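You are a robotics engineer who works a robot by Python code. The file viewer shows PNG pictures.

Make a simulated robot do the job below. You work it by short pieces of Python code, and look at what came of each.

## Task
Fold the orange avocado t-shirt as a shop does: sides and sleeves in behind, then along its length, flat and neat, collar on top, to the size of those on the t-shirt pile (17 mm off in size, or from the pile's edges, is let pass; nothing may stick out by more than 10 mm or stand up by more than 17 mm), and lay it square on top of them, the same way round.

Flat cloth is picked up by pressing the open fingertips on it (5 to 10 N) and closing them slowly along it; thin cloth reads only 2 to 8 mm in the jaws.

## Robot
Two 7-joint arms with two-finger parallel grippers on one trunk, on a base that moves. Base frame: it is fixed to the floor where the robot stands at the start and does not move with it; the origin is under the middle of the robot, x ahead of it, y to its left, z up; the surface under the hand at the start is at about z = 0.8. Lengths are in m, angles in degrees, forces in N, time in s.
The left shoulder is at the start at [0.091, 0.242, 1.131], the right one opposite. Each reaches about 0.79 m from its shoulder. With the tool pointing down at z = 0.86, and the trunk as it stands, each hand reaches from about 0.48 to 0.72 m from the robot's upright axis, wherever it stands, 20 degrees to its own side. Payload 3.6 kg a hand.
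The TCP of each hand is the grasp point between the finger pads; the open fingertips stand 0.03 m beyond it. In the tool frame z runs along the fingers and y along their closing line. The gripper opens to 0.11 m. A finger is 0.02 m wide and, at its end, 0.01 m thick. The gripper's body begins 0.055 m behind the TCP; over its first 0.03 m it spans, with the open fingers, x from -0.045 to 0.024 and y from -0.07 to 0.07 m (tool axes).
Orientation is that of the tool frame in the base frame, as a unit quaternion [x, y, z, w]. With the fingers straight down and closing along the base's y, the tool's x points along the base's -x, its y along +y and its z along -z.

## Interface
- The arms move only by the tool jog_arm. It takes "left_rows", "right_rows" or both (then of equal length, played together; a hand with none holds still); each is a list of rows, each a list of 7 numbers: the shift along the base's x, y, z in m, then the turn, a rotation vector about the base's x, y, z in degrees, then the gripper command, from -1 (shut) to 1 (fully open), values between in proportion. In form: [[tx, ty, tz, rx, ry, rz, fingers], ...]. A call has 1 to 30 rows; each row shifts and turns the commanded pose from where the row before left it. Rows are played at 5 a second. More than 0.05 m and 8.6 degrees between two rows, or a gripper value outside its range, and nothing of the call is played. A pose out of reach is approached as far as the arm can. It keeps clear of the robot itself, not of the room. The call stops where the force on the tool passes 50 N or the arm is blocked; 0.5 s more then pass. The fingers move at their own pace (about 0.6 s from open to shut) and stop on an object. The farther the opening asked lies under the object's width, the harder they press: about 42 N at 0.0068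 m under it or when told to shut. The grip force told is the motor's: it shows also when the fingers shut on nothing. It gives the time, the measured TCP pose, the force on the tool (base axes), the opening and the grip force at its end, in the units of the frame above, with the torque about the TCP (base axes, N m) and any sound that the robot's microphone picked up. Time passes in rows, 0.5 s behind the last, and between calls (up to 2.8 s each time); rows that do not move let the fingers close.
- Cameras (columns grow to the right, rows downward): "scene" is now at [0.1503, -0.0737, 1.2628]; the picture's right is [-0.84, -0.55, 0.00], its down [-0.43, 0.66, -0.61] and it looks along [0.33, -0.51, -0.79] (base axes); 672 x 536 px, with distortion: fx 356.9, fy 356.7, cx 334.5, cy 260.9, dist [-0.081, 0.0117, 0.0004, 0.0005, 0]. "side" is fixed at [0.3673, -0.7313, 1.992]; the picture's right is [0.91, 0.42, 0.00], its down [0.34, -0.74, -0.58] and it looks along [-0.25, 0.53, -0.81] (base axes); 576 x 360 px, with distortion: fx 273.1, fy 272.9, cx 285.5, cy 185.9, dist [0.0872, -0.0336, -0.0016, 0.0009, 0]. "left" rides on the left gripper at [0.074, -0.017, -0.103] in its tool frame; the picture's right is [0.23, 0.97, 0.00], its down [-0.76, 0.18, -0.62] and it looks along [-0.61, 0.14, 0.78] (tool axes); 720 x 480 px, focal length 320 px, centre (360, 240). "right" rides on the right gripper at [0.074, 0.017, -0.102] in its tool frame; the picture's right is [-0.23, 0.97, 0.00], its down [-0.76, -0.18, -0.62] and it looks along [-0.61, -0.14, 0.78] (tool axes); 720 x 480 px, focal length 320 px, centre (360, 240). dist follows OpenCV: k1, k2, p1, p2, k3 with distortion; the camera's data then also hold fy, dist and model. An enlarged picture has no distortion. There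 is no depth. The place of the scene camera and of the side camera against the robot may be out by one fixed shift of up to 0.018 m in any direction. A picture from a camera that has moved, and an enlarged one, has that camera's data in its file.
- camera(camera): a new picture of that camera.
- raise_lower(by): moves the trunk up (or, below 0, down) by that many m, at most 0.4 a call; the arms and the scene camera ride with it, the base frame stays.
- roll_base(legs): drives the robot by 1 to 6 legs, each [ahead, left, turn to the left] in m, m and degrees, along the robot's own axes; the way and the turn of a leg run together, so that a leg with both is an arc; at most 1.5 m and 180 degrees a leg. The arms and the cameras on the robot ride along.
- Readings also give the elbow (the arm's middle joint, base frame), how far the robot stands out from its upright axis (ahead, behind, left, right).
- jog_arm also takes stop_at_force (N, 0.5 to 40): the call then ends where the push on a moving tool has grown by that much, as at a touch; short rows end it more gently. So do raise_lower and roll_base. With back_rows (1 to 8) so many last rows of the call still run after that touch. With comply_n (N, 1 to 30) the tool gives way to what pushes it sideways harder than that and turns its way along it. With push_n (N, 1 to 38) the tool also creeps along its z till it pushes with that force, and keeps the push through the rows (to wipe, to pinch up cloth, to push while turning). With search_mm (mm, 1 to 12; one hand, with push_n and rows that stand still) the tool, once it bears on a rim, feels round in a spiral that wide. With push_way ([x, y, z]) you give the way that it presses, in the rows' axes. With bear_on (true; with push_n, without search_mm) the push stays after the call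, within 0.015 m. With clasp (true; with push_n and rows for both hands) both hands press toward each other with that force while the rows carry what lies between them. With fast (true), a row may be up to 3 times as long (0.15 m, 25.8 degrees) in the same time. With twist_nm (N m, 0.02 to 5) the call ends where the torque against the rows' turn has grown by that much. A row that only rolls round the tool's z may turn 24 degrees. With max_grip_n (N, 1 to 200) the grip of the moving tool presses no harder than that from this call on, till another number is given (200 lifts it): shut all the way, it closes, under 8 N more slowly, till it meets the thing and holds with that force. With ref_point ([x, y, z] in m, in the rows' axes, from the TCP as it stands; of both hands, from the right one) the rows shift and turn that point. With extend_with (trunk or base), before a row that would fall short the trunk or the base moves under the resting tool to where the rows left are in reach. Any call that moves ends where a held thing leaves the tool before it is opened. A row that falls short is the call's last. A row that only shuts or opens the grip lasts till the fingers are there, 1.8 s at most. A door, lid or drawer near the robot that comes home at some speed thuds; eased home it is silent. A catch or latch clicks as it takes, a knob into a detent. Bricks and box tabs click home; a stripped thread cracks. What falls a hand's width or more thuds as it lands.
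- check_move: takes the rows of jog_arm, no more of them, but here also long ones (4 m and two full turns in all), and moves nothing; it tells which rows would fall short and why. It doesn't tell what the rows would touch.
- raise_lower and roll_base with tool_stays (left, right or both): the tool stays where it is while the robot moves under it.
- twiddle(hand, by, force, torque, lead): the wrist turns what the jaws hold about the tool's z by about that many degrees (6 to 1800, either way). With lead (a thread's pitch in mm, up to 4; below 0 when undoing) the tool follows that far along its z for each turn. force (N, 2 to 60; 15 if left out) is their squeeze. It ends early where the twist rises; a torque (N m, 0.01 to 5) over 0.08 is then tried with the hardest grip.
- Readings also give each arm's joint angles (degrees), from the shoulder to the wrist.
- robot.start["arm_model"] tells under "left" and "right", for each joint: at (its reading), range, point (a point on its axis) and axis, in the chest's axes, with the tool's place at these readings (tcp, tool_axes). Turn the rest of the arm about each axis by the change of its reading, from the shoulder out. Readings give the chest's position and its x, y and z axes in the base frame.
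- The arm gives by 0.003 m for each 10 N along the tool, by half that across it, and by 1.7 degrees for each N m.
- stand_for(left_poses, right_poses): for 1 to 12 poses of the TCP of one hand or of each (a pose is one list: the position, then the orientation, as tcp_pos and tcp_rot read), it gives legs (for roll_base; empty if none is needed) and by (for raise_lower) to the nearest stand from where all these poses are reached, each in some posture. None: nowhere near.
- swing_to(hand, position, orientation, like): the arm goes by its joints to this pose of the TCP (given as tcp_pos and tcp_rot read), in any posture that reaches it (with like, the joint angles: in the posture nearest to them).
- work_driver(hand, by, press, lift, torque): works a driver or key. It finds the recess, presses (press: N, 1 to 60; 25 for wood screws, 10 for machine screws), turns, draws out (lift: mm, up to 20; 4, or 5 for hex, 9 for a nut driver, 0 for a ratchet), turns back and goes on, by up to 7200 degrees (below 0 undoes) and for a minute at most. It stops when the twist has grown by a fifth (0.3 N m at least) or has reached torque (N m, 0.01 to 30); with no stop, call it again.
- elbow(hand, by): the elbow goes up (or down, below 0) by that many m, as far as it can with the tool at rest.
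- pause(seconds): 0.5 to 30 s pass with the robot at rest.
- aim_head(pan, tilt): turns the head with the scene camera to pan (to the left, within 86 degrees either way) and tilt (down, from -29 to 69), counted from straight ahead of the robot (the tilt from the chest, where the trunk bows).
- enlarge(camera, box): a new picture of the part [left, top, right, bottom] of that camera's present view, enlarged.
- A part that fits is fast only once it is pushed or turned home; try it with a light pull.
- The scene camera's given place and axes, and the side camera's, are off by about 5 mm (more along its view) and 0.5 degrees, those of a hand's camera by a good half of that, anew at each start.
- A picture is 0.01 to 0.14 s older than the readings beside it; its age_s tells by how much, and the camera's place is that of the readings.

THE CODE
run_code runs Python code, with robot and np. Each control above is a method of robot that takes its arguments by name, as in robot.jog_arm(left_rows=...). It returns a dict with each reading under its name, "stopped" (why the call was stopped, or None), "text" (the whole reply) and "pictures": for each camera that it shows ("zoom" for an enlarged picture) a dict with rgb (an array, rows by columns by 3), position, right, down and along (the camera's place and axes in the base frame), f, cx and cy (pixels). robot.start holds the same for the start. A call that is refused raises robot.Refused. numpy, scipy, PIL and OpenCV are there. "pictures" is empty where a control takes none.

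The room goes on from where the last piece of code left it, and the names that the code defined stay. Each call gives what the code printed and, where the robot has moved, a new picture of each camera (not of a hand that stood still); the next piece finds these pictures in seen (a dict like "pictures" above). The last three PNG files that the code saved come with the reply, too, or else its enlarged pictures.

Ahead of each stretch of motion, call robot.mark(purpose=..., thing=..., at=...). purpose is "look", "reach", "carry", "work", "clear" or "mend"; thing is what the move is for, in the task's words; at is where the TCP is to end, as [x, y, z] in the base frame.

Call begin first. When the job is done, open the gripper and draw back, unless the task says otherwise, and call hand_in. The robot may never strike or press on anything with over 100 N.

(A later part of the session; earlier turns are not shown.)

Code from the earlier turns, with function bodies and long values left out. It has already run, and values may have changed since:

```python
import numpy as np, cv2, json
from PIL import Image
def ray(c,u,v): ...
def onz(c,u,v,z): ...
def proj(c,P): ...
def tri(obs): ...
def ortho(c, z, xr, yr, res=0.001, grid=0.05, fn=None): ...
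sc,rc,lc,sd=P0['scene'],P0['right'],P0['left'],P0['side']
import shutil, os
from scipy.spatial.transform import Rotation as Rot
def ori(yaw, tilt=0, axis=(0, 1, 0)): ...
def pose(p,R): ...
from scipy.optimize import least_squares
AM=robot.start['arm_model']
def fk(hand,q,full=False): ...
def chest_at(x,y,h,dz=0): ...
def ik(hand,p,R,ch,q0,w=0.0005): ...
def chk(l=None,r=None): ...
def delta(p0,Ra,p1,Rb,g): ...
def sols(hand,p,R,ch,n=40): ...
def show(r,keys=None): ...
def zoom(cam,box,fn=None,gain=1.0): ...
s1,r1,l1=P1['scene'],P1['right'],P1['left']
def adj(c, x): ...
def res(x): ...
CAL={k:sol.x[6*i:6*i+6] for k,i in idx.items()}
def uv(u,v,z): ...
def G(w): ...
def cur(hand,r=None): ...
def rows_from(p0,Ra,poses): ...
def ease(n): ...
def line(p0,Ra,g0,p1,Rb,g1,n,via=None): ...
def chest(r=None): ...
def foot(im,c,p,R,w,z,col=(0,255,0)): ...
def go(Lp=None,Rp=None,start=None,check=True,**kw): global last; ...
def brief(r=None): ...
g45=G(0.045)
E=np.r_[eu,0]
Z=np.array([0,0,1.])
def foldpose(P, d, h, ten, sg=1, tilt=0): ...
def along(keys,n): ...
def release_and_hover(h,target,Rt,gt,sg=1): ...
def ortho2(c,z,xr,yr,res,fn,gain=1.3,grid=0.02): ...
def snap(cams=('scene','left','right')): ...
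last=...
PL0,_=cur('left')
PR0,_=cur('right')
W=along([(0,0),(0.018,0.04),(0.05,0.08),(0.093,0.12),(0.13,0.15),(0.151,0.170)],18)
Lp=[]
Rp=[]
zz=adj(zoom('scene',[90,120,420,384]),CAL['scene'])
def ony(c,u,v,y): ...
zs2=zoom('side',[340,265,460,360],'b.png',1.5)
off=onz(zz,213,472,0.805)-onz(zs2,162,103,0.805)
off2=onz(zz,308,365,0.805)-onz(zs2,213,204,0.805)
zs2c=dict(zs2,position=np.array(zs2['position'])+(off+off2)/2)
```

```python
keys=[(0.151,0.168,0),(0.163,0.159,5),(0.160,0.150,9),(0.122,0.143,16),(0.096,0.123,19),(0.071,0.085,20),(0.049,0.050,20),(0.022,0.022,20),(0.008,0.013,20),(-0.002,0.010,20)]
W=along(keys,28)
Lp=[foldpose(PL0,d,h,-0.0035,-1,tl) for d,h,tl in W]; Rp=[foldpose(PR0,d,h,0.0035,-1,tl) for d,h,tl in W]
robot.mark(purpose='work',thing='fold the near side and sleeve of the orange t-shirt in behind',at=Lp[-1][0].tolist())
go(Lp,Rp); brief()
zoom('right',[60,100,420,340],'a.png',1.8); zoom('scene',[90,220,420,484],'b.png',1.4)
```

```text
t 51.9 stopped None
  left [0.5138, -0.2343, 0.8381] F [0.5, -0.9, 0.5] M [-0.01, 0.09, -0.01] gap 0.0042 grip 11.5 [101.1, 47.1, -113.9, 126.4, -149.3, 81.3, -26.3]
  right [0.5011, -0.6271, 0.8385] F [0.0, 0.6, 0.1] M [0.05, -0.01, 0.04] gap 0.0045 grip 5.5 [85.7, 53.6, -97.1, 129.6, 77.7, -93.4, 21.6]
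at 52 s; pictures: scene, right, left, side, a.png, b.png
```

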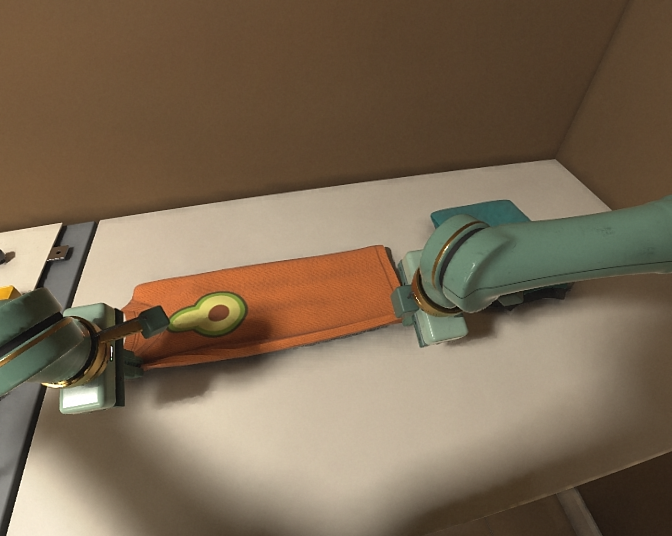

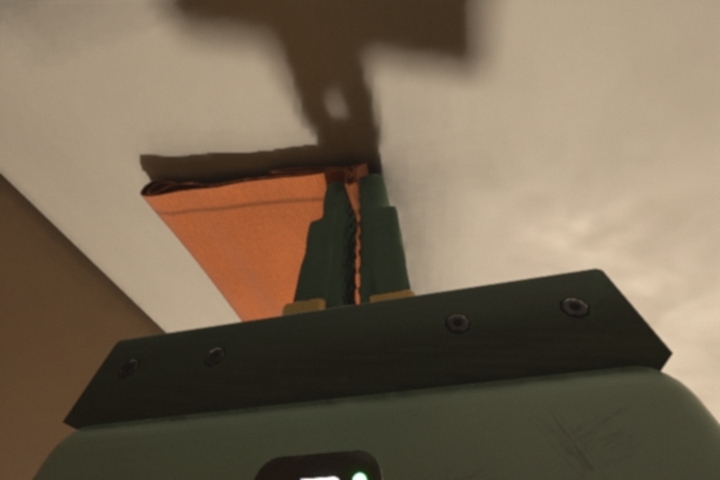

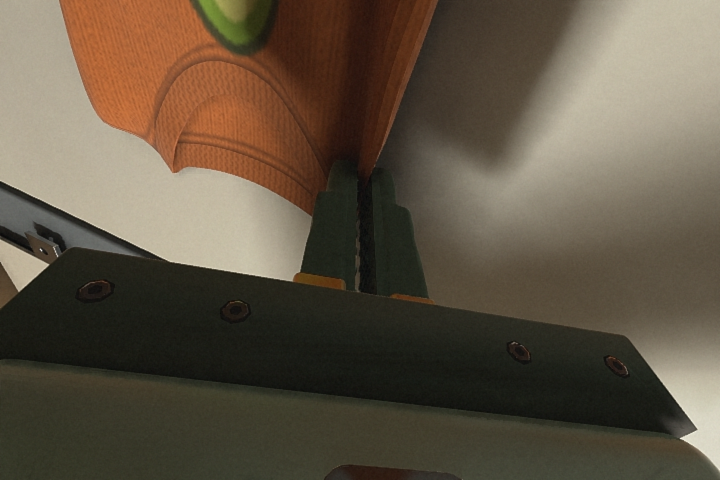

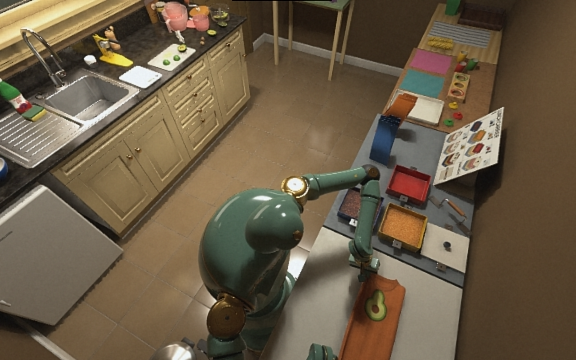

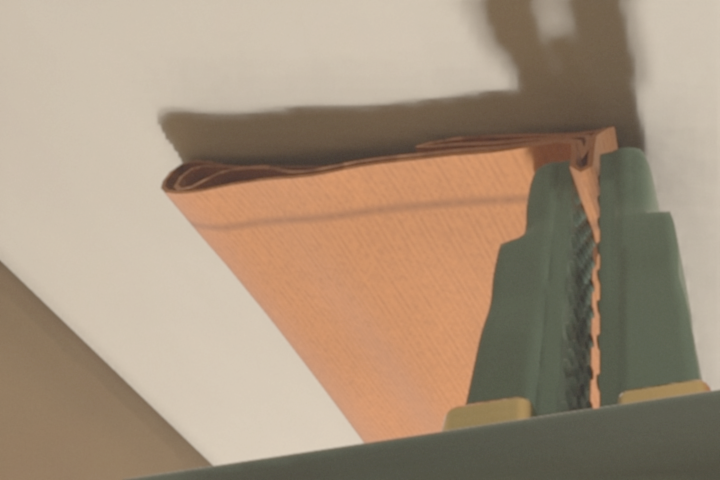

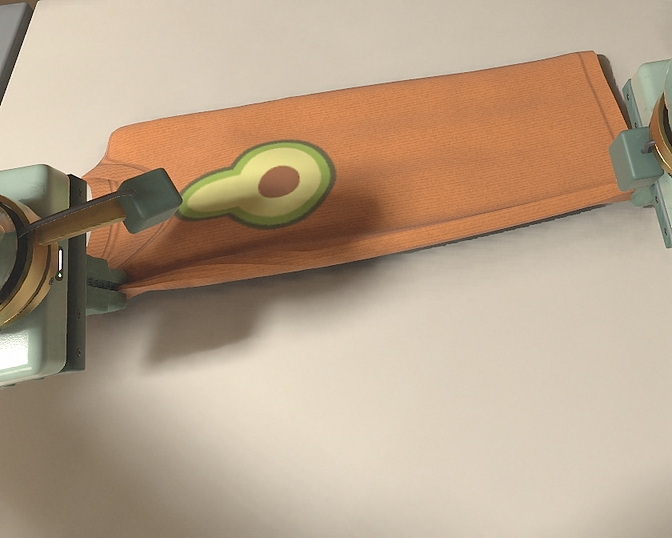

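```python
zb=zoom('side',[140,280,268,360]); zb['position']=np.array(zb['position'])+[0.007,0.002,0]
ortho2(zb,0.03,(-0.5,0.2),(-1.0,-0.3),0.001,'a.png',grid=0.05)
im=np.array(Image.open('005_zoom.png').convert('RGB')) if os.path.exists('005_zoom.png') else None
ortho2(dict(sd,position=np.array(sd['position'])+[0.007,0.002,0]),0.1,(-0.4,0.4),(-0.45,0.45),0.001,'b.png',gain=1.8,grid=0.05)
qL=np.array(last['left_joint angles']); qR=np.array(last['right_joint angles'])
def track(hand,q,steps,label):
    for p,R,ch in steps:
        q,e1,e2=ik(hand,p,R,ch,q,w=0.003)
        lo,hi=np.array(AM[hand]['range']).T
        print(label,np.array(p).round(3),q.round(0),'err %.1f %.1f'%(e1,e2),'margin',np.minimum(q-lo,hi-q).min().round(0),'elbow',(ch[0]+ch[1]@fk(hand,q,True)[2][3]).round(2))
    return q
c1=chest(); c2=chest_at(0.09,-0.60,-15)
def ride(p,yaw):
    Rz=Rot.from_euler('z',-14.7,degrees=True); return Rz.apply(np.array(p)-[0.058,-0.4185,0])+[0.09,-0.60,0],ori(yaw-14.7)
track('left',np.array([105,40,-108,100,-115,88,-40.]),[((0.58,-0.33,0.92),ori(133),c1),((0.665,-0.42,0.83),ori(178),c1),((0.62,-0.42,1.09),ori(178),c1),(*ride((0.52,-0.36,1.09),235),c2),((0.485,-0.758,1.09),ori(270),c2),((0.58,-0.758,0.98),ori(270),c2),((0.685,-0.758,0.89),ori(270),c2)],'L')
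track('right',np.array([95,50,-95,120,110,-100,15.]),[((0.50,-0.52,0.92),ori(43),c1),((0.514,-0.42,0.83),ori(-2),c1),((0.47,-0.42,1.09),ori(-2),c1),(*ride((0.43,-0.48,1.09),55),c2),((0.485,-0.91,1.09),ori(90),c2),((0.58,-0.91,0.98),ori(90),c2),((0.685,-0.91,0.89),ori(90),c2)],'R');
```

```text
L [ 0.58 -0.33  0.92] [ 107.   24. -101.   93. -115.   97.   -8.] err 0.0 0.0 margin 46.0 elbow [ 0.45 -0.08  1.15]
L [ 0.665 -0.42   0.83 ] [  93.   -4. -100.   44. -117.   93.   19.] err 0.0 0.0 margin 19.0 elbow [ 0.46 -0.23  1.08]
L [ 0.62 -0.42  1.09] [ 122.    3.  -96.   61. -110.  118.   16.] err 0.0 0.0 margin 26.0 elbow [ 0.45 -0.19  1.24]
L [ 0.552 -0.661  1.09 ] [ 116.   22.  -81.   98. -119.  127.   89.] err 0.0 0.0 margin 37.0 elbow [ 0.54 -0.38  1.21]
L [ 0.485 -0.758  1.09 ] [ 111.    2.  -73.   90. -132.  136.  145.] err 0.0 0.0 margin 25.0 elbow [ 0.53 -0.49  1.19]
L [ 0.58  -0.758  0.98 ] [  99.    5.  -80.   78. -137.  123.  135.] err 0.0 0.0 margin 27.0 elbow [ 0.54 -0.47  1.13]
L [ 0.685 -0.758  0.89 ] [  93.   -4.  -82.   43. -137.  109.  117.] err 0.0 0.0 margin 19.0 elbow [ 0.52 -0.52  1.09]
R [ 0.5  -0.52  0.92] [ 108.   31. -102.  114.  121.  -96.   68.] err 0.0 0.0 margin 30.0 elbow [ 0.43 -0.8   1.16]
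R [ 0.514 -0.42   0.83 ] [ 100.   10. -109.   94.  111.  -84.  111.] err 0.0 0.0 margin 33.0 elbow [ 0.46 -0.69  1.12]
R [ 0.47 -0.42  1.09] [ 133.   13.  -97.  101.  152. -102.  118.] err 0.0 0.0 margin 12.0 elbow [ 0.42 -0.7   1.29]
R [ 0.434 -0.754  1.09 ] [ 122.   25.  -82.  116.  154. -118.   78.] err 0.0 0.0 margin 10.0 elbow [ 0.35 -1.03  1.24]
R [ 0.485 -0.91   1.09 ] [ 106.   42.  -68.  108.  162. -148.   23.] err 0.0 0.0 margin 2.0 elbow [ 0.3  -1.1   1.16]
R [ 0.58 -0.91  0.98] [  84.   28.  -57.   89.  135. -150.    9.] err 0.0 0.0 margin 14.0 elbow [ 0.35 -1.05  1.06]
R [ 0.685 -0.91   0.89 ] [  85.   10.  -61.   46.  101. -120.  -34.] err 0.1 0.0 margin 33.0 elbow [ 0.4  -0.96  1.06]
at 52 s; pictures: a.png, b.png
```

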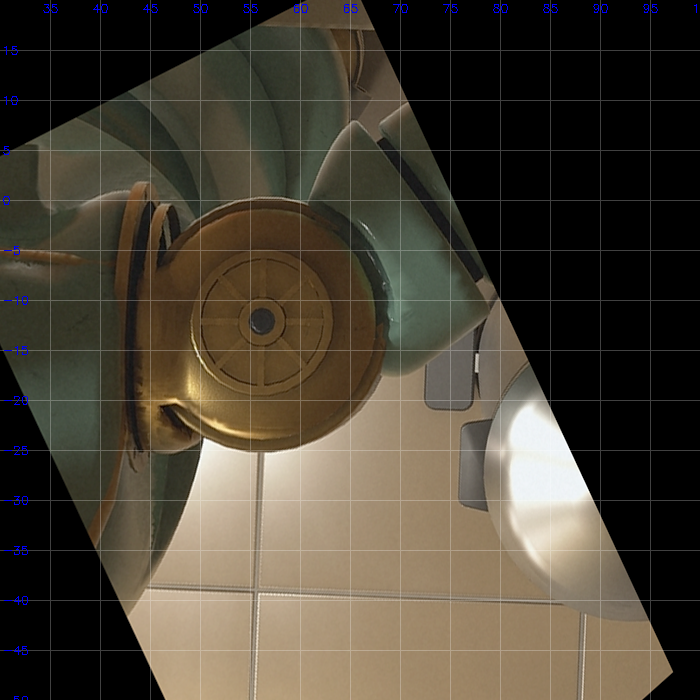

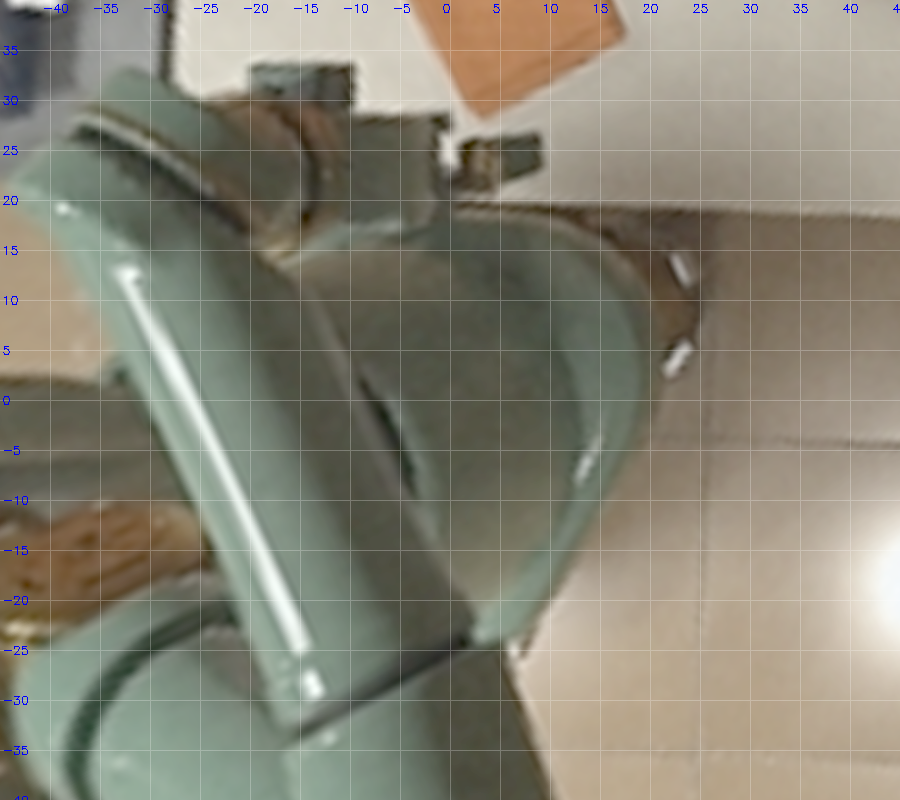

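```python
sca=adj(sc,CAL['scene']); s1a=adj(s1,CAL['scene'])
Image.fromarray((255*(cv2.resize(sc['rgb'][200:300,400:500],None,fx=6,fy=6,interpolation=cv2.INTER_CUBIC)/255.)**0.5).astype(np.uint8)).save('a.png')
Image.fromarray((255*(np.hstack([cv2.resize(sc['rgb'][0:100,300:400],None,fx=5,fy=5,interpolation=cv2.INTER_CUBIC),cv2.resize(s1['rgb'][0:200,470:670],None,fx=2.5,fy=2.5,interpolation=cv2.INTER_CUBIC)])/255.)**0.5).astype(np.uint8)).save('b.png')
print('table corner',tri([(sca,342,38),(s1a,556,159)]),'near corner',onz(sca,528,93,0.8))
def elbow_family(hand,p,R,ch,q0):
    lo,hi=np.array(AM[hand]['range']).T; out=[]
    pc=ch[1].T@(np.array(p)-ch[0]); Rc=ch[1].T@R.as_matrix(); q=np.array(q0,float)
    for q3 in (-50,-60,-70,-80,-90,-100,-110,-120):
        def f(x):
            qq=np.r_[x[:2],q3,x[2:]]; P,T=fk(hand,qq); return np.r_[(P-pc)*100,Rot.from_matrix(T@Rc.T).as_rotvec()*30]
        r=least_squares(f,np.r_[q[:2],q[3:]]); qq=np.r_[r.x[:2],q3,r.x[2:]]
        if r.cost<1e-4: q=qq
        print('   ',qq.round(0),'ok' if (r.cost<1e-4 and (qq>lo).all() and (qq<hi).all()) else '--',(ch[0]+ch[1]@fk(hand,qq,True)[2][3]).round(3))
for dz in (0,0.06,0.12):
    print(dz,'W-'); elbow_family('right',(0.49,-0.91,1.085),ori(90),chest_at(0.09,-0.60,-15,dz),[95,42,-60,108,150,-145,23])
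print('W+'); elbow_family('right',(0.49,-0.91,1.085),ori(90),chest_at(0.09,-0.60,-15,0),[95,42,-60,108,-130,140,110])
```

```text
table corner (array([ 0.857, -1.181,  0.796]), [0.0002, 0.0002]) near corner [ 0.229 -1.145  0.8  ]
0 W-
    [  91.   39.  -50.  110.  184. -180.   54.] -- [ 0.314 -1.097  1.105]
    [  99.   40.  -60.  107.  171. -163.   37.] -- [ 0.317 -1.097  1.137]
    [ 107.   42.  -70.  107.  159. -145.   20.] ok [ 0.305 -1.104  1.165]
    [ 115.   44.  -80.  107.  154. -133.   10.] ok [ 0.294 -1.107  1.192]
    [ 122.   44.  -90.  107.  152. -124.    2.] ok [ 0.285 -1.106  1.219]
    [ 130.   44. -100.  107.  151. -115.   -5.] ok [ 0.275 -1.101  1.245]
    [ 138.   42. -110.  107.  151. -107.  -12.] ok [ 0.266 -1.093  1.271]
    [ 145.   40. -120.  107.  152.  -99.  -18.] ok [ 0.257 -1.081  1.299]
0.06 W-
    [  83.   38.  -50.  112.  176. -180.   52.] -- [ 0.312 -1.092  1.126]
    [  90.   41.  -60.  111.  153. -151.   26.] ok [ 0.308 -1.102  1.158]
    [  98.   44.  -70.  111.  146. -137.   14.] ok [ 0.3   -1.11   1.187]
    [ 106.   45.  -80.  111.  142. -126.    6.] ok [ 0.293 -1.114  1.215]
    [ 114.   46.  -90.  111.  141. -117.    0.] ok [ 0.287 -1.114  1.243]
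    [ 122.   45. -100.  111.  140. -109.   -6.] ok [ 0.281 -1.111  1.271]
    [ 130.   44. -110.  111.  140. -100.  -11.] ok [ 0.276 -1.104  1.299]
    [ 138.   41. -120.  111.  141.  -92.  -17.] ok [ 0.271 -1.092  1.328]
0.12 W-
    [  74.   38.  -50.  113.  150. -163.   32.] ok [ 0.3   -1.087  1.147]
    [  81.   42.  -60.  113.  138. -143.   17.] ok [ 0.296 -1.102  1.179]
    [  89.   45.  -70.  113.  133. -130.    9.] ok [ 0.293 -1.111  1.209]
    [  97.   46.  -80.  113.  131. -120.    3.] ok [ 0.29  -1.116  1.238]
    [ 105.   47.  -90.  113.  130. -112.   -2.] ok [ 0.289 -1.118  1.266]
    [ 113.   46. -100.  113.  129. -103.   -7.] ok [ 0.287 -1.115  1.294]
    [ 121.   45. -110.  113.  129.  -95.  -11.] ok [ 0.286 -1.11   1.323]
    [ 129.   42. -120.  113.  130.  -86.  -16.] ok [ 0.286 -1.099  1.353]
W+
    [  91.   39.  -50.  110. -176.  180.   54.] -- [ 0.314 -1.097  1.105]
    [  99.   40.  -60.  107. -156.  163.   70.] ok [ 0.317 -1.097  1.137]
    [ 107.   42.  -70.  107. -136.  145.   85.] ok [ 0.305 -1.104  1.165]
    [ 115.   44.  -80.  107. -124.  133.   92.] ok [ 0.294 -1.107  1.192]
    [ 122.   44.  -90.  107. -114.  124.   96.] ok [ 0.284 -1.106  1.218]
    [ 130.   44. -100.  107. -106.  115.   99.] ok [ 0.275 -1.102  1.245]
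    [ 138.   42. -110.  107.  -97.  107.  100.] ok [ 0.266 -1.093  1.271]
    [ 145.   40. -120.  107.  -89.   99.  101.] ok [ 0.257 -1.081  1.299]
at 52 s; pictures: a.png, b.png
```

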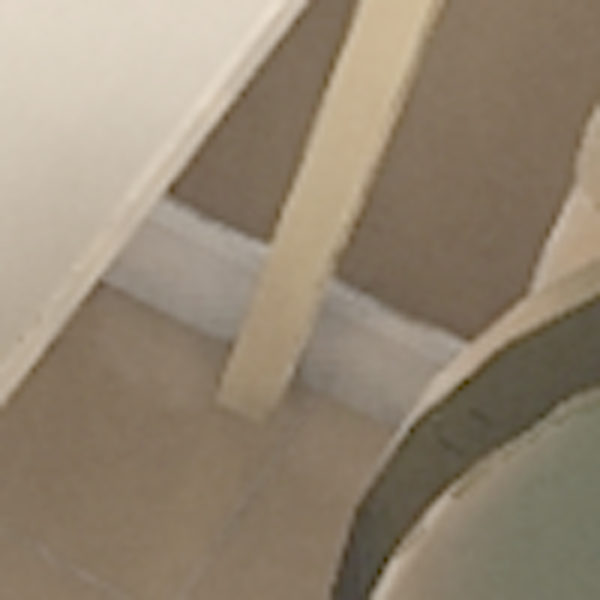

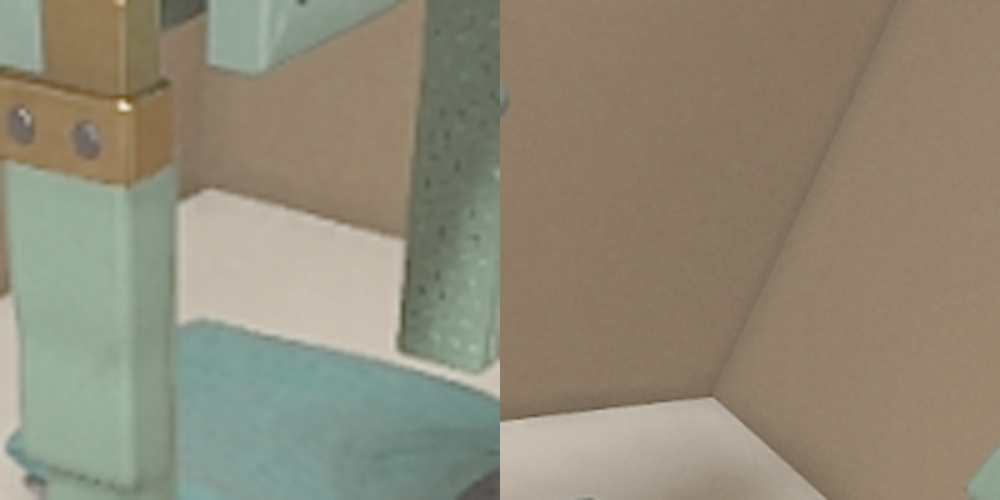

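```python
print('baseboard foot',onz(sca,417.5,246.5,0),onz(sca,467,270.5,0))
def hline(c,u,v):
    p,d=ray(c,u,v); return p[:2],d[:2]/np.linalg.norm(d[:2])
for a,b in (((339.8,34),(556,157)),((339.6,22),(628,2))):
    p1,d1=hline(sca,*a); p2,d2=hline(s1a,*b); t=np.linalg.solve(np.c_[d1,-d2],p2-p1); print('corner',p1+t[0]*d1)
def stand_eval(x,y,h,yl=-0.766,yr=-0.902,xe=0.686):
    ch=chest_at(x,y,h); sl=ch[0]+ch[1]@np.array(AM['left']['point'][1]); sr=ch[0]+ch[1]@np.array(AM['right']['point'][1])
    dl=np.linalg.norm(sl-[xe,yl,1.08]); dr=np.linalg.norm(sr-[xe,yr,1.08])
    q,e1,e2=ik('right',(0.50,yr,1.075),ori(90),ch,np.array([118,42,-88,105,152,-124,2.]),w=0.003)
    el=ch[0]+ch[1]@fk('right',q,True)[2][3]
    n=np.array([np.cos(np.radians(h-120)),np.sin(np.radians(h-120))]); ped=(np.array([-0.12,-0.725])-[x,y])@n-0.2
    print((x,y,h),'reach L %.3f R %.3f'%(dl,dr),'elbow',el.round(3),'pedal %.3f'%ped,q.round(0))
for st in ((0.09,-0.60,-15),(0.09,-0.57,-17),(0.09,-0.55,-19),(0.10,-0.55,-18),(0.085,-0.57,-18),(0.03,-0.55,-18),(0.04,-0.58,-17)): stand_eval(*st)
```

```text
baseboard foot [ 0.418 -1.165  0.   ] [ 0.174 -1.162  0.   ]
corner [ 0.888 -1.214]
corner [ 0.882 -1.203]
(0.09, -0.6, -15) reach L 0.585 R 0.575 elbow [ 0.297 -1.1    1.208] pedal 0.037 [ 119.   42.  -88.  106.  150. -124.    3.]
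(0.09, -0.57, -17) reach L 0.596 R 0.587 elbow [ 0.279 -1.079  1.203] pedal 0.059 [ 118.   43.  -87.  102.  149. -126.   -1.]
(0.09, -0.55, -19) reach L 0.601 R 0.599 elbow [ 0.268 -1.062  1.2  ] pedal 0.073 [ 117.   41.  -86.   99.  149. -127.   -5.]
(0.1, -0.55, -18) reach L 0.598 R 0.584 elbow [ 0.272 -1.068  1.2  ] pedal 0.081 [ 117.   44.  -87.  103.  150. -127.   -3.]
(0.085, -0.57, -18) reach L 0.595 R 0.596 elbow [ 0.276 -1.075  1.203] pedal 0.056 [ 117.   40.  -87.  100.  149. -126.   -2.]
(0.03, -0.55, -18) reach L 0.650 R 0.653 elbow [ 0.251 -1.032  1.197] pedal 0.029 [ 115.   34.  -86.   84.  146. -129.  -10.]
(0.04, -0.58, -17) reach L 0.628 R 0.635 elbow [ 0.266 -1.06   1.202] pedal 0.016 [ 116.   34.  -87.   89.  147. -127.   -5.]
at 52 s; pictures: none, as the robot has not moved
```

```python
zb=zoom('side',[200,240,392,360],'b.png',1.7); zb['position']=np.array(zb['position'])+[0.007,0.002,0]
ortho2(zb,0.79,(-0.05,0.4),(-0.72,-0.15),0.0007,'a.png',gain=1.7,grid=0.05);
```

```text
at 52 s; pictures: b.png, a.png
```

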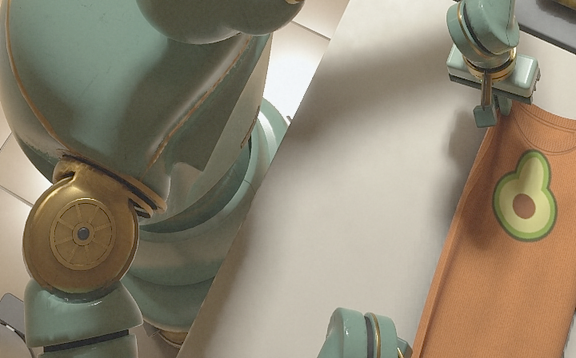

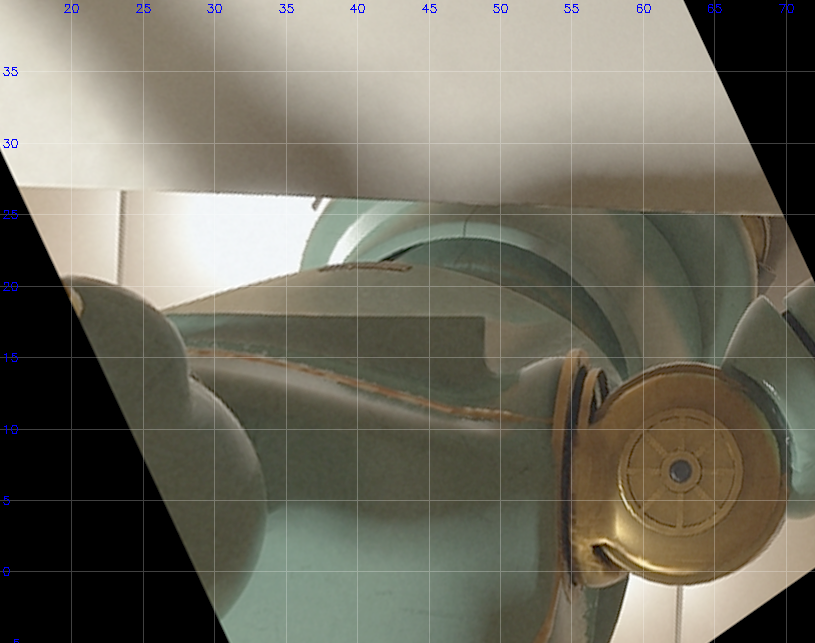

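```python
def release(h,sg):
    p,R=cur(h)
    return [(p+Z*dz+E*do*sg,R,G(w)) for w,dz,do in ((0.012,0.001,0.002),(0.024,0.005,0.004),(0.036,0.011,0.005),(0.045,0.024,0.005),(0.045,0.042,0.003))]
Lp=release('left',-1); Rp=release('right',-1)
robot.mark(purpose='clear',thing='orange t-shirt, near fold',at=Lp[-1][0].tolist())
go(Lp,Rp); brief()
A=snap(); ortho2(A['scene'],0.81,(0.44,0.74),(-0.68,-0.16),0.0006,'c.png')
zoom('right',[60,80,420,320],'a.png',1.8); zoom('scene',[90,220,420,484],'b.png',1.4);
```

```text
t 53.5 stopped None
  left [0.5099, -0.2338, 0.8799] F [0.1, -0.1, 0.6] M [0.02, 0.04, 0.01] gap 0.045 grip 0.0 [107.6, 48.6, -112.9, 130.1, -143.9, 84.2, -28.2]
  right [0.4983, -0.6264, 0.8808] F [-0.2, -0.4, -0.1] M [0.05, -0.01, 0.02] gap 0.0453 grip 0.1 [91.5, 54.5, -95.0, 132.9, 86.8, -98.4, 24.0]
at 53 s; pictures: scene, right, left, side, c.png, a.png, b.png
```

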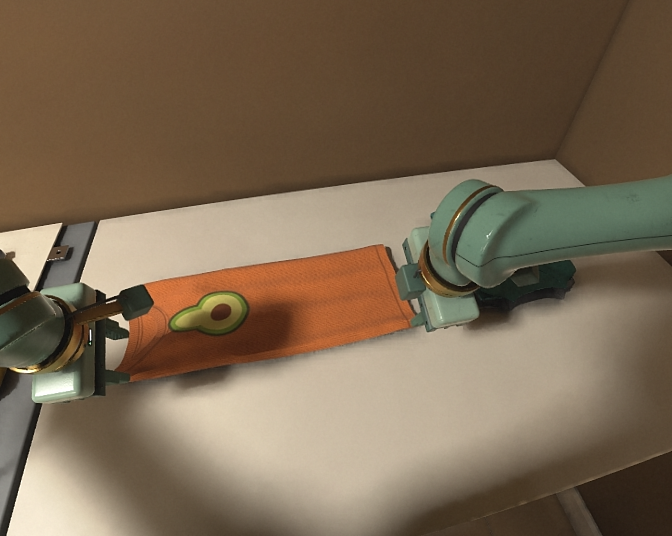

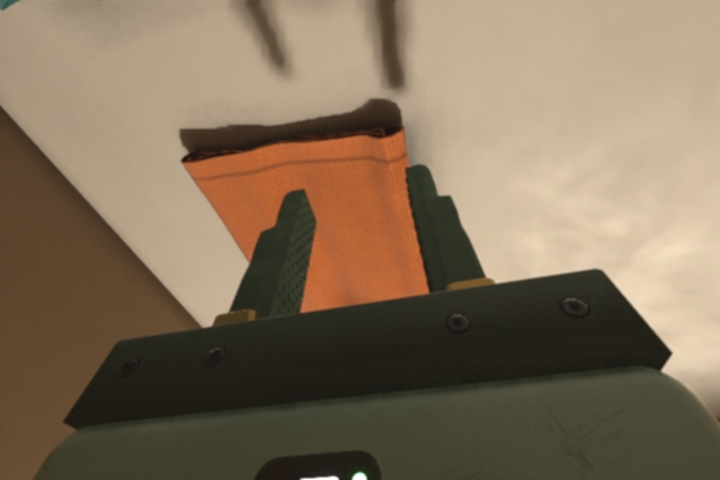

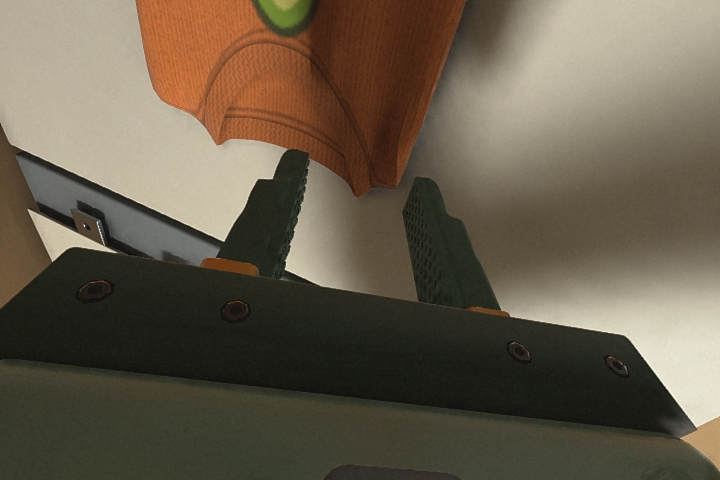

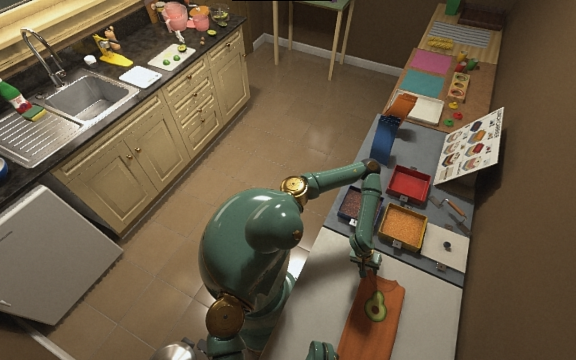

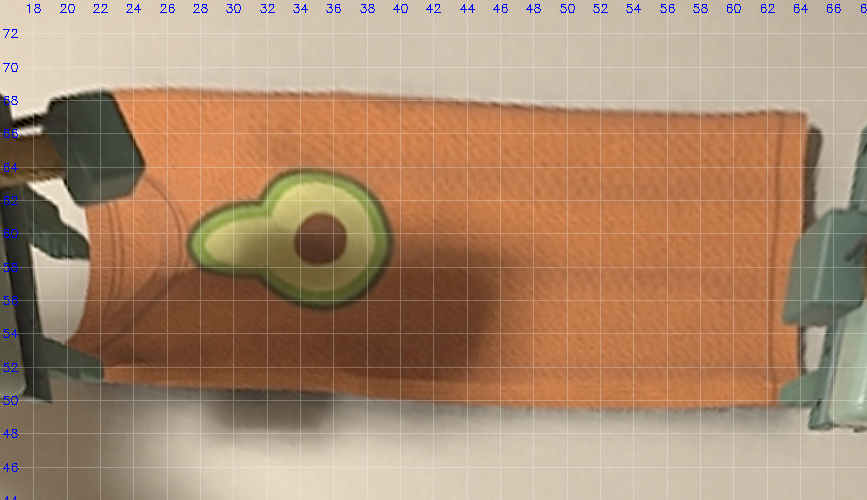

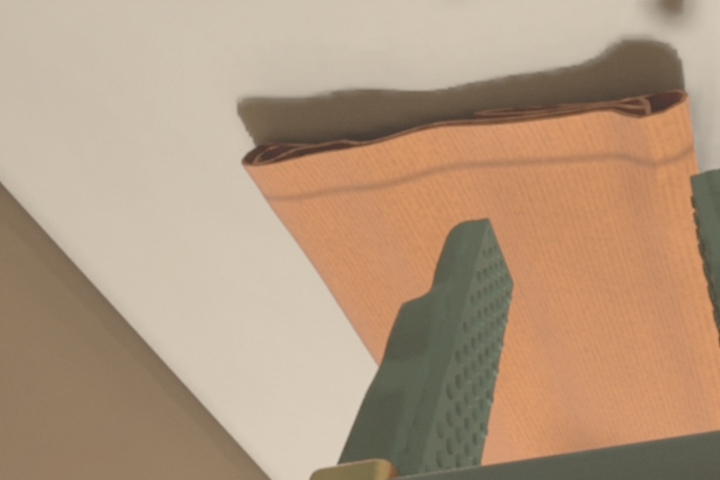

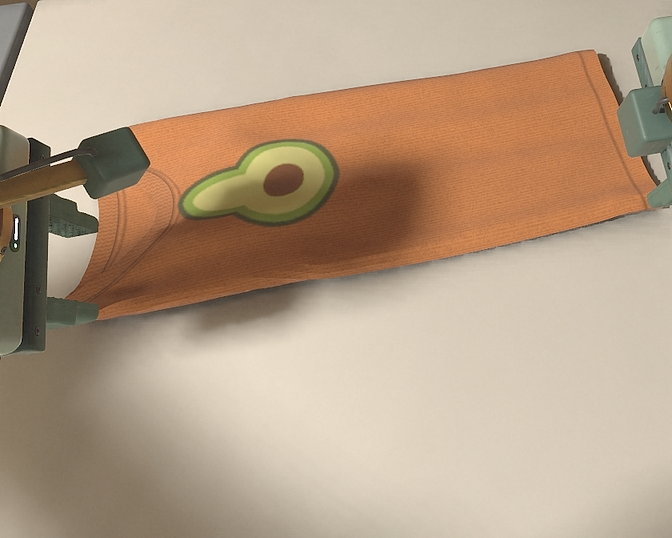

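```python
zl=adj(zoom('left',[120,0,480,240],'a.png',1.7),CAL['left'])
z1=adj(zoom('scene',[110,290,270,418],'b.png',1.7),CAL['scene'])
z2=adj(zoom('scene',[270,235,430,363],'c.png',1.5),CAL['scene'])
```

```text
at 53 s; pictures: a.png, b.png, c.png
```

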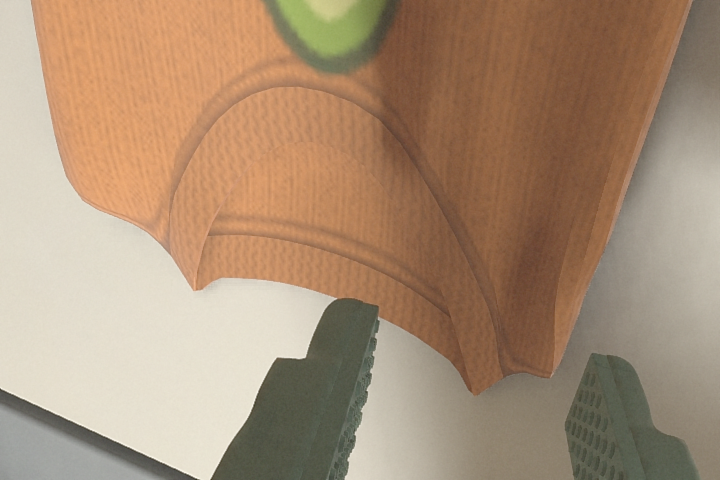

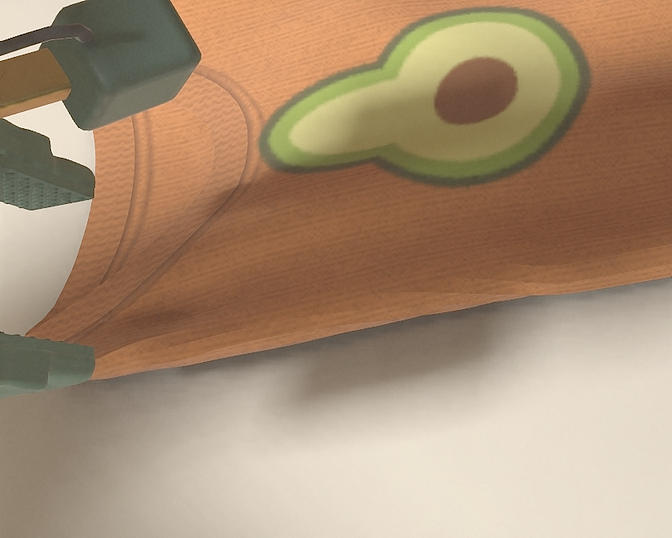

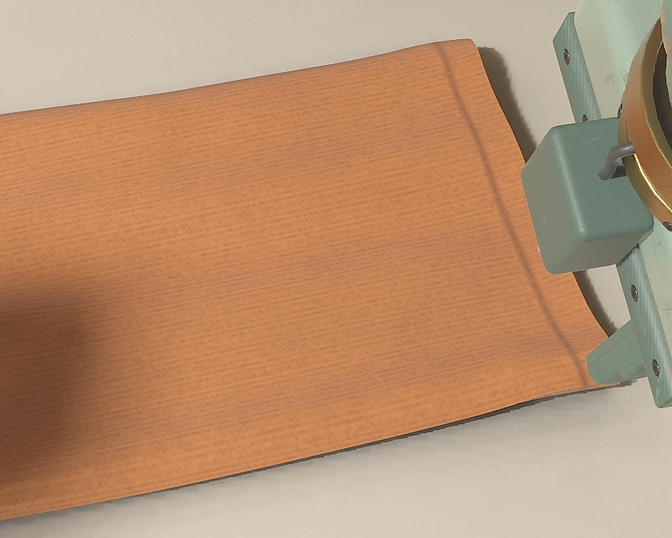

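```python
print('collar',onz(zl,474,394,0.808),onz(zl,197,290,0.808),'hem',onz(A['right'],182,161,0.808),onz(A['right'],404,128,0.808))
RL2=ori(178); RR2=ori(-2)
pl,Rl=cur('left'); pr,Rr_=cur('right')
HL=np.array([0.659,-0.4295,0.895]); HR=np.array([0.520,-0.4245,0.895])
Lp=line(pl,Rl,g45,HL,RL2,g45,15,via=(0.63,-0.28,0.93)); Rp=line(pr,Rr_,g45,HR,RR2,g45,15,via=(0.49,-0.55,0.93))
robot.mark(purpose='reach',thing='orange t-shirt, both edges at mid-length',at=HL.tolist())
go(Lp,Rp); show(last)
```

```text
collar [ 0.53  -0.2    0.808] [ 0.633 -0.201  0.808] hem [ 0.672 -0.639  0.808] [ 0.492 -0.64   0.808]
stopped None
time_s 56.9
left_tcp_pos [0.6595, -0.43, 0.895]
left_tcp_rot [1.0, -0.018, -0.002, 0.002]
left_ft_force [0.1, -0.3, 0.5]
left_finger_gap 0.045
left_grasp_force 0.0
left_joint angles [97.4, -2.2, -92.6, 49.8, -123.6, 103.3, 17.8]
left_elbow [0.461, -0.2199, 1.109]
right_tcp_pos [0.5198, -0.4254, 0.8948]
right_tcp_rot [0.014, 1.0, 0.0, 0.0]
right_ft_force [-0.1, -0.3, 0.2]
right_finger_gap 0.0453
right_grasp_force 0.0
right_joint angles [103.7, 12.8, -101.1, 97.3, 119.4, -94.8, 114.2]
right_elbow [0.46, -0.7041, 1.1389]
robot x, y, heading [0.058, -0.4185, -0.3]
chest position [0.1318, -0.4199, 1.1356]
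stands out [0.7, 0.28, 0.3, 0.34]
at 57 s; pictures: scene, right, left, side
```

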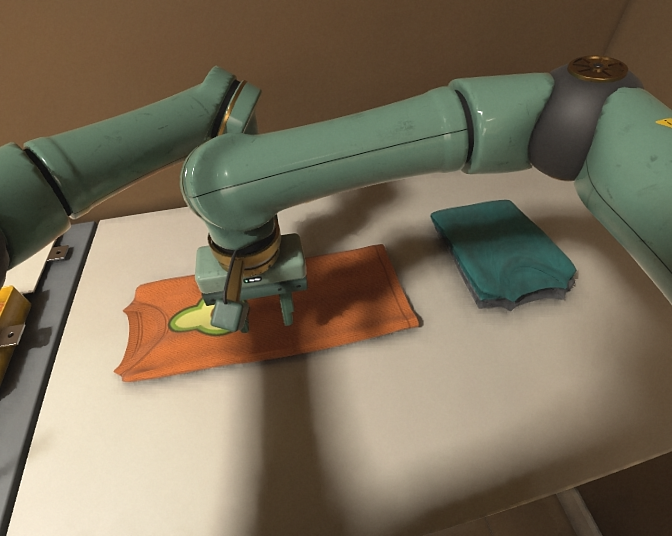

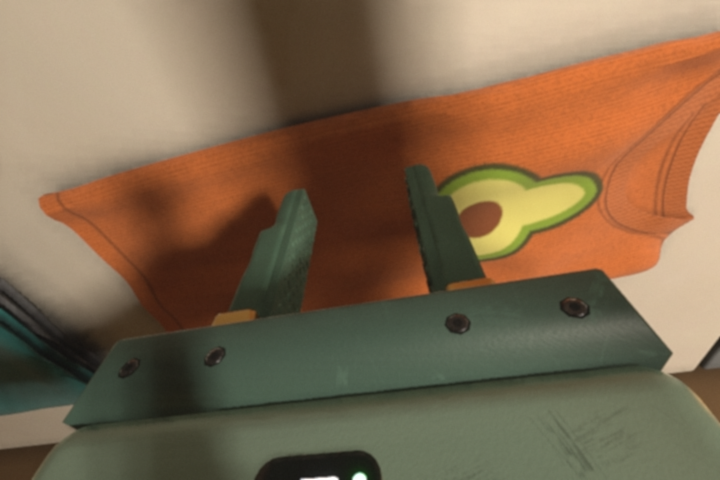

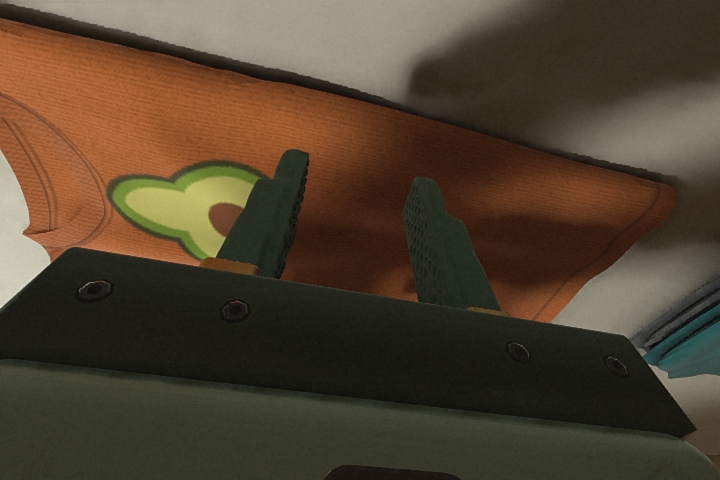

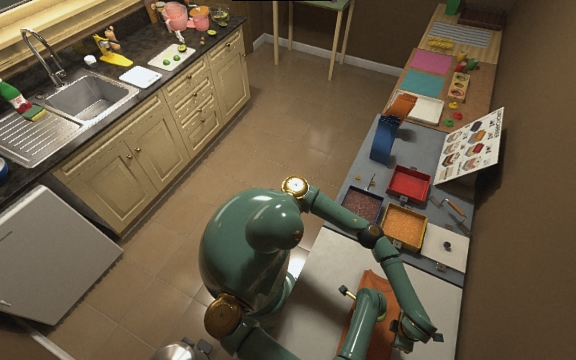

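```python
B=snap()
z3=adj(zoom('scene',[105,275,245,387],'a.png',1.5),CAL['scene'])
print('near collar',tri([(B['scene'],114,372),(B['left'],22,232),(zl,474,394)]))
print('far collar',tri([(B['scene'],122,311),(B['right'],694,217),(zl,197,290)]))
print('near shoulder',tri([(B['scene'],123,381),(zl,551,376)]))
print('far shoulder',tri([(B['scene'],137,286),(B['right'],658,266),(zl,80,198)]))
print('hem near',tri([(B['scene'],419,326),(B['right'],39,201),(A['right'],404,128)]))
print('hem far',tri([(B['scene'],383,244),(B['left'],676,190),(A['right'],182,161)]))
print('pit',tri([(z1,475,90),(B['right'],479,220)]))
a=ortho2(B['left'],0.809,(0.46,0.72),(-0.68,-0.16),0.0006,None); b=ortho2(B['right'],0.809,(0.46,0.72),(-0.68,-0.16),0.0006,None)
Image.fromarray(np.vstack([a,b])).save('b.png')
```

```text
near collar (array([ 0.533, -0.197,  0.805]), [0.0013, 0.0009, 0.002])
far collar (array([ 0.637, -0.197,  0.805]), [0.0026, 0.0008, 0.0021])
near shoulder (array([ 0.506, -0.221,  0.824]), [0.0009, 0.0009])
far shoulder (array([ 0.67 , -0.222,  0.818]), [0.0039, 0.0019, 0.0029])
hem near (array([ 0.495, -0.64 ,  0.812]), [0.0026, 0.0047, 0.0042])
hem far (array([ 0.665, -0.641,  0.814]), [0.0021, 0.0012, 0.0009])
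pit (array([ 0.598, -0.351,  0.806]), [0.0005, 0.0005])
at 57 s; pictures: a.png, b.png
```

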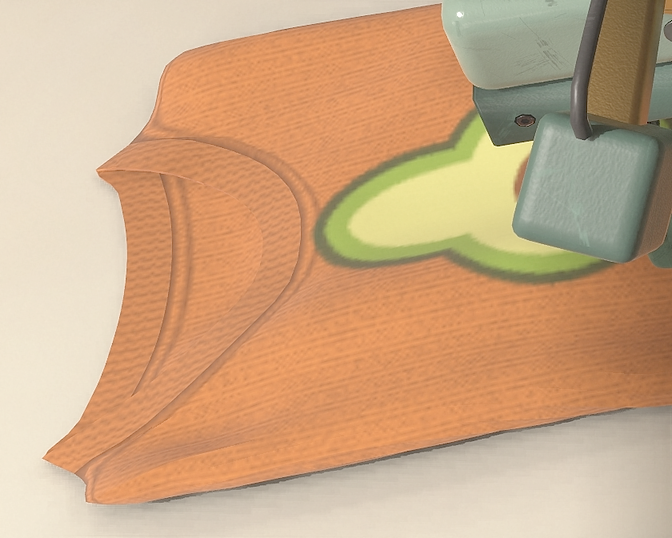

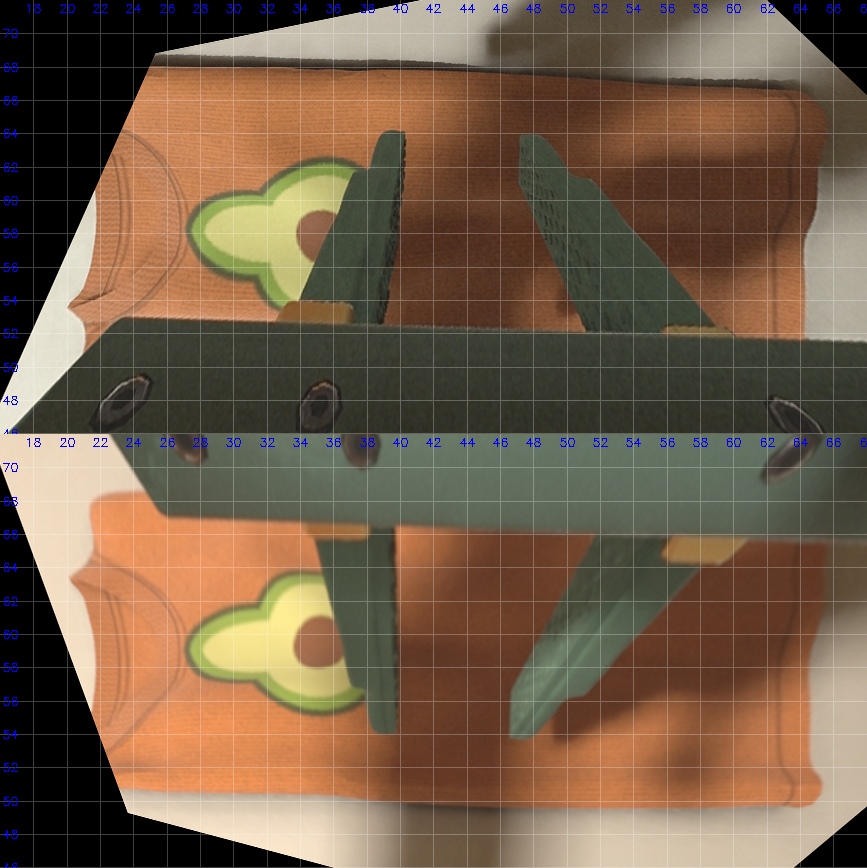

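```python
pl,Rl=cur('left'); pr,Rr_=cur('right')
TL=np.array([0.658,-0.4295,0.841]); TR=np.array([0.519,-0.4265,0.842])
robot.mark(purpose='reach',thing='orange t-shirt, both edges at mid-length',at=[0.658,-0.4295,0.832])
if go(line(pl,Rl,g45,TL,RL2,g45,5),line(pr,Rr_,g45,TR,RR2,g45,5)):
    brief()
    still=[[0,0,0,0,0,0,g45]]*7
    last=robot.jog_arm(left_rows=still,right_rows=still,push_n=8); brief()
    if min(last['left_ft_force'][2],last['right_ft_force'][2])>4.5:
        robot.mark(purpose='work',thing='pinch up the orange t-shirt across its middle',at=[0.658,-0.4295,0.832])
        rows=[[0,0,0,0,0,0,G(0.045-0.0045*(i+1))] for i in range(8)]+[[0,0,0,0,0,0,-1]]*2
        last=robot.jog_arm(left_rows=rows,right_rows=rows,push_n=8); brief()
zoom('right',[220,70,460,230],'a.png',1.8); zoom('left',[240,70,480,230],'b.png',1.8);
```

```text
t 58.2 stopped None
  left [0.6581, -0.4291, 0.8415] F [0.0, -0.3, -0.2] M [0.03, 0.01, 0.01] gap 0.045 grip 0.0 [91.8, -3.6, -93.6, 46.6, -125.0, 98.0, 19.4]
  right [0.5187, -0.4257, 0.8421] F [0.0, -0.3, 0.1] M [0.04, 0.0, 0.01] gap 0.0453 grip 0.1 [96.7, 12.3, -102.4, 95.2, 111.4, -92.1, 113.3]
t 59.7 stopped None
  left [0.658, -0.4289, 0.8309] F [0.4, 0.6, 7.3] M [0.05, 0.0, 0.0] gap 0.045 grip 0.1 [90.6, -4.2, -93.8, 45.0, -125.2, 96.6, 19.2]
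  right [0.5189, -0.4254, 0.8319] F [-0.8, -1.2, 7.6] M [-0.02, 0.0, 0.01] gap 0.0453 grip 0.1 [95.3, 12.0, -102.8, 94.2, 109.8, -91.2, 112.6]
t 63.4 stopped stopped in row 8 (left hand): the held thing left the tool; the commanded pose is now the measured one
  left [0.6579, -0.4301, 0.8314] F [0.1, -0.3, 2.6] M [0.03, 0.05, 0.0] gap 0.0087 grip 5.5 [90.8, -4.3, -93.9, 45.3, -125.2, 96.8, 19.2]
  right [0.5193, -0.4252, 0.8324] F [-0.4, -0.1, 2.2] M [-0.02, -0.06, 0.01] gap 0.0126 grip 0.4 [95.6, 12.1, -102.9, 94.5, 109.8, -91.2, 113.2]
at 64 s; pictures: scene, right, left, side, a.png, b.png
```

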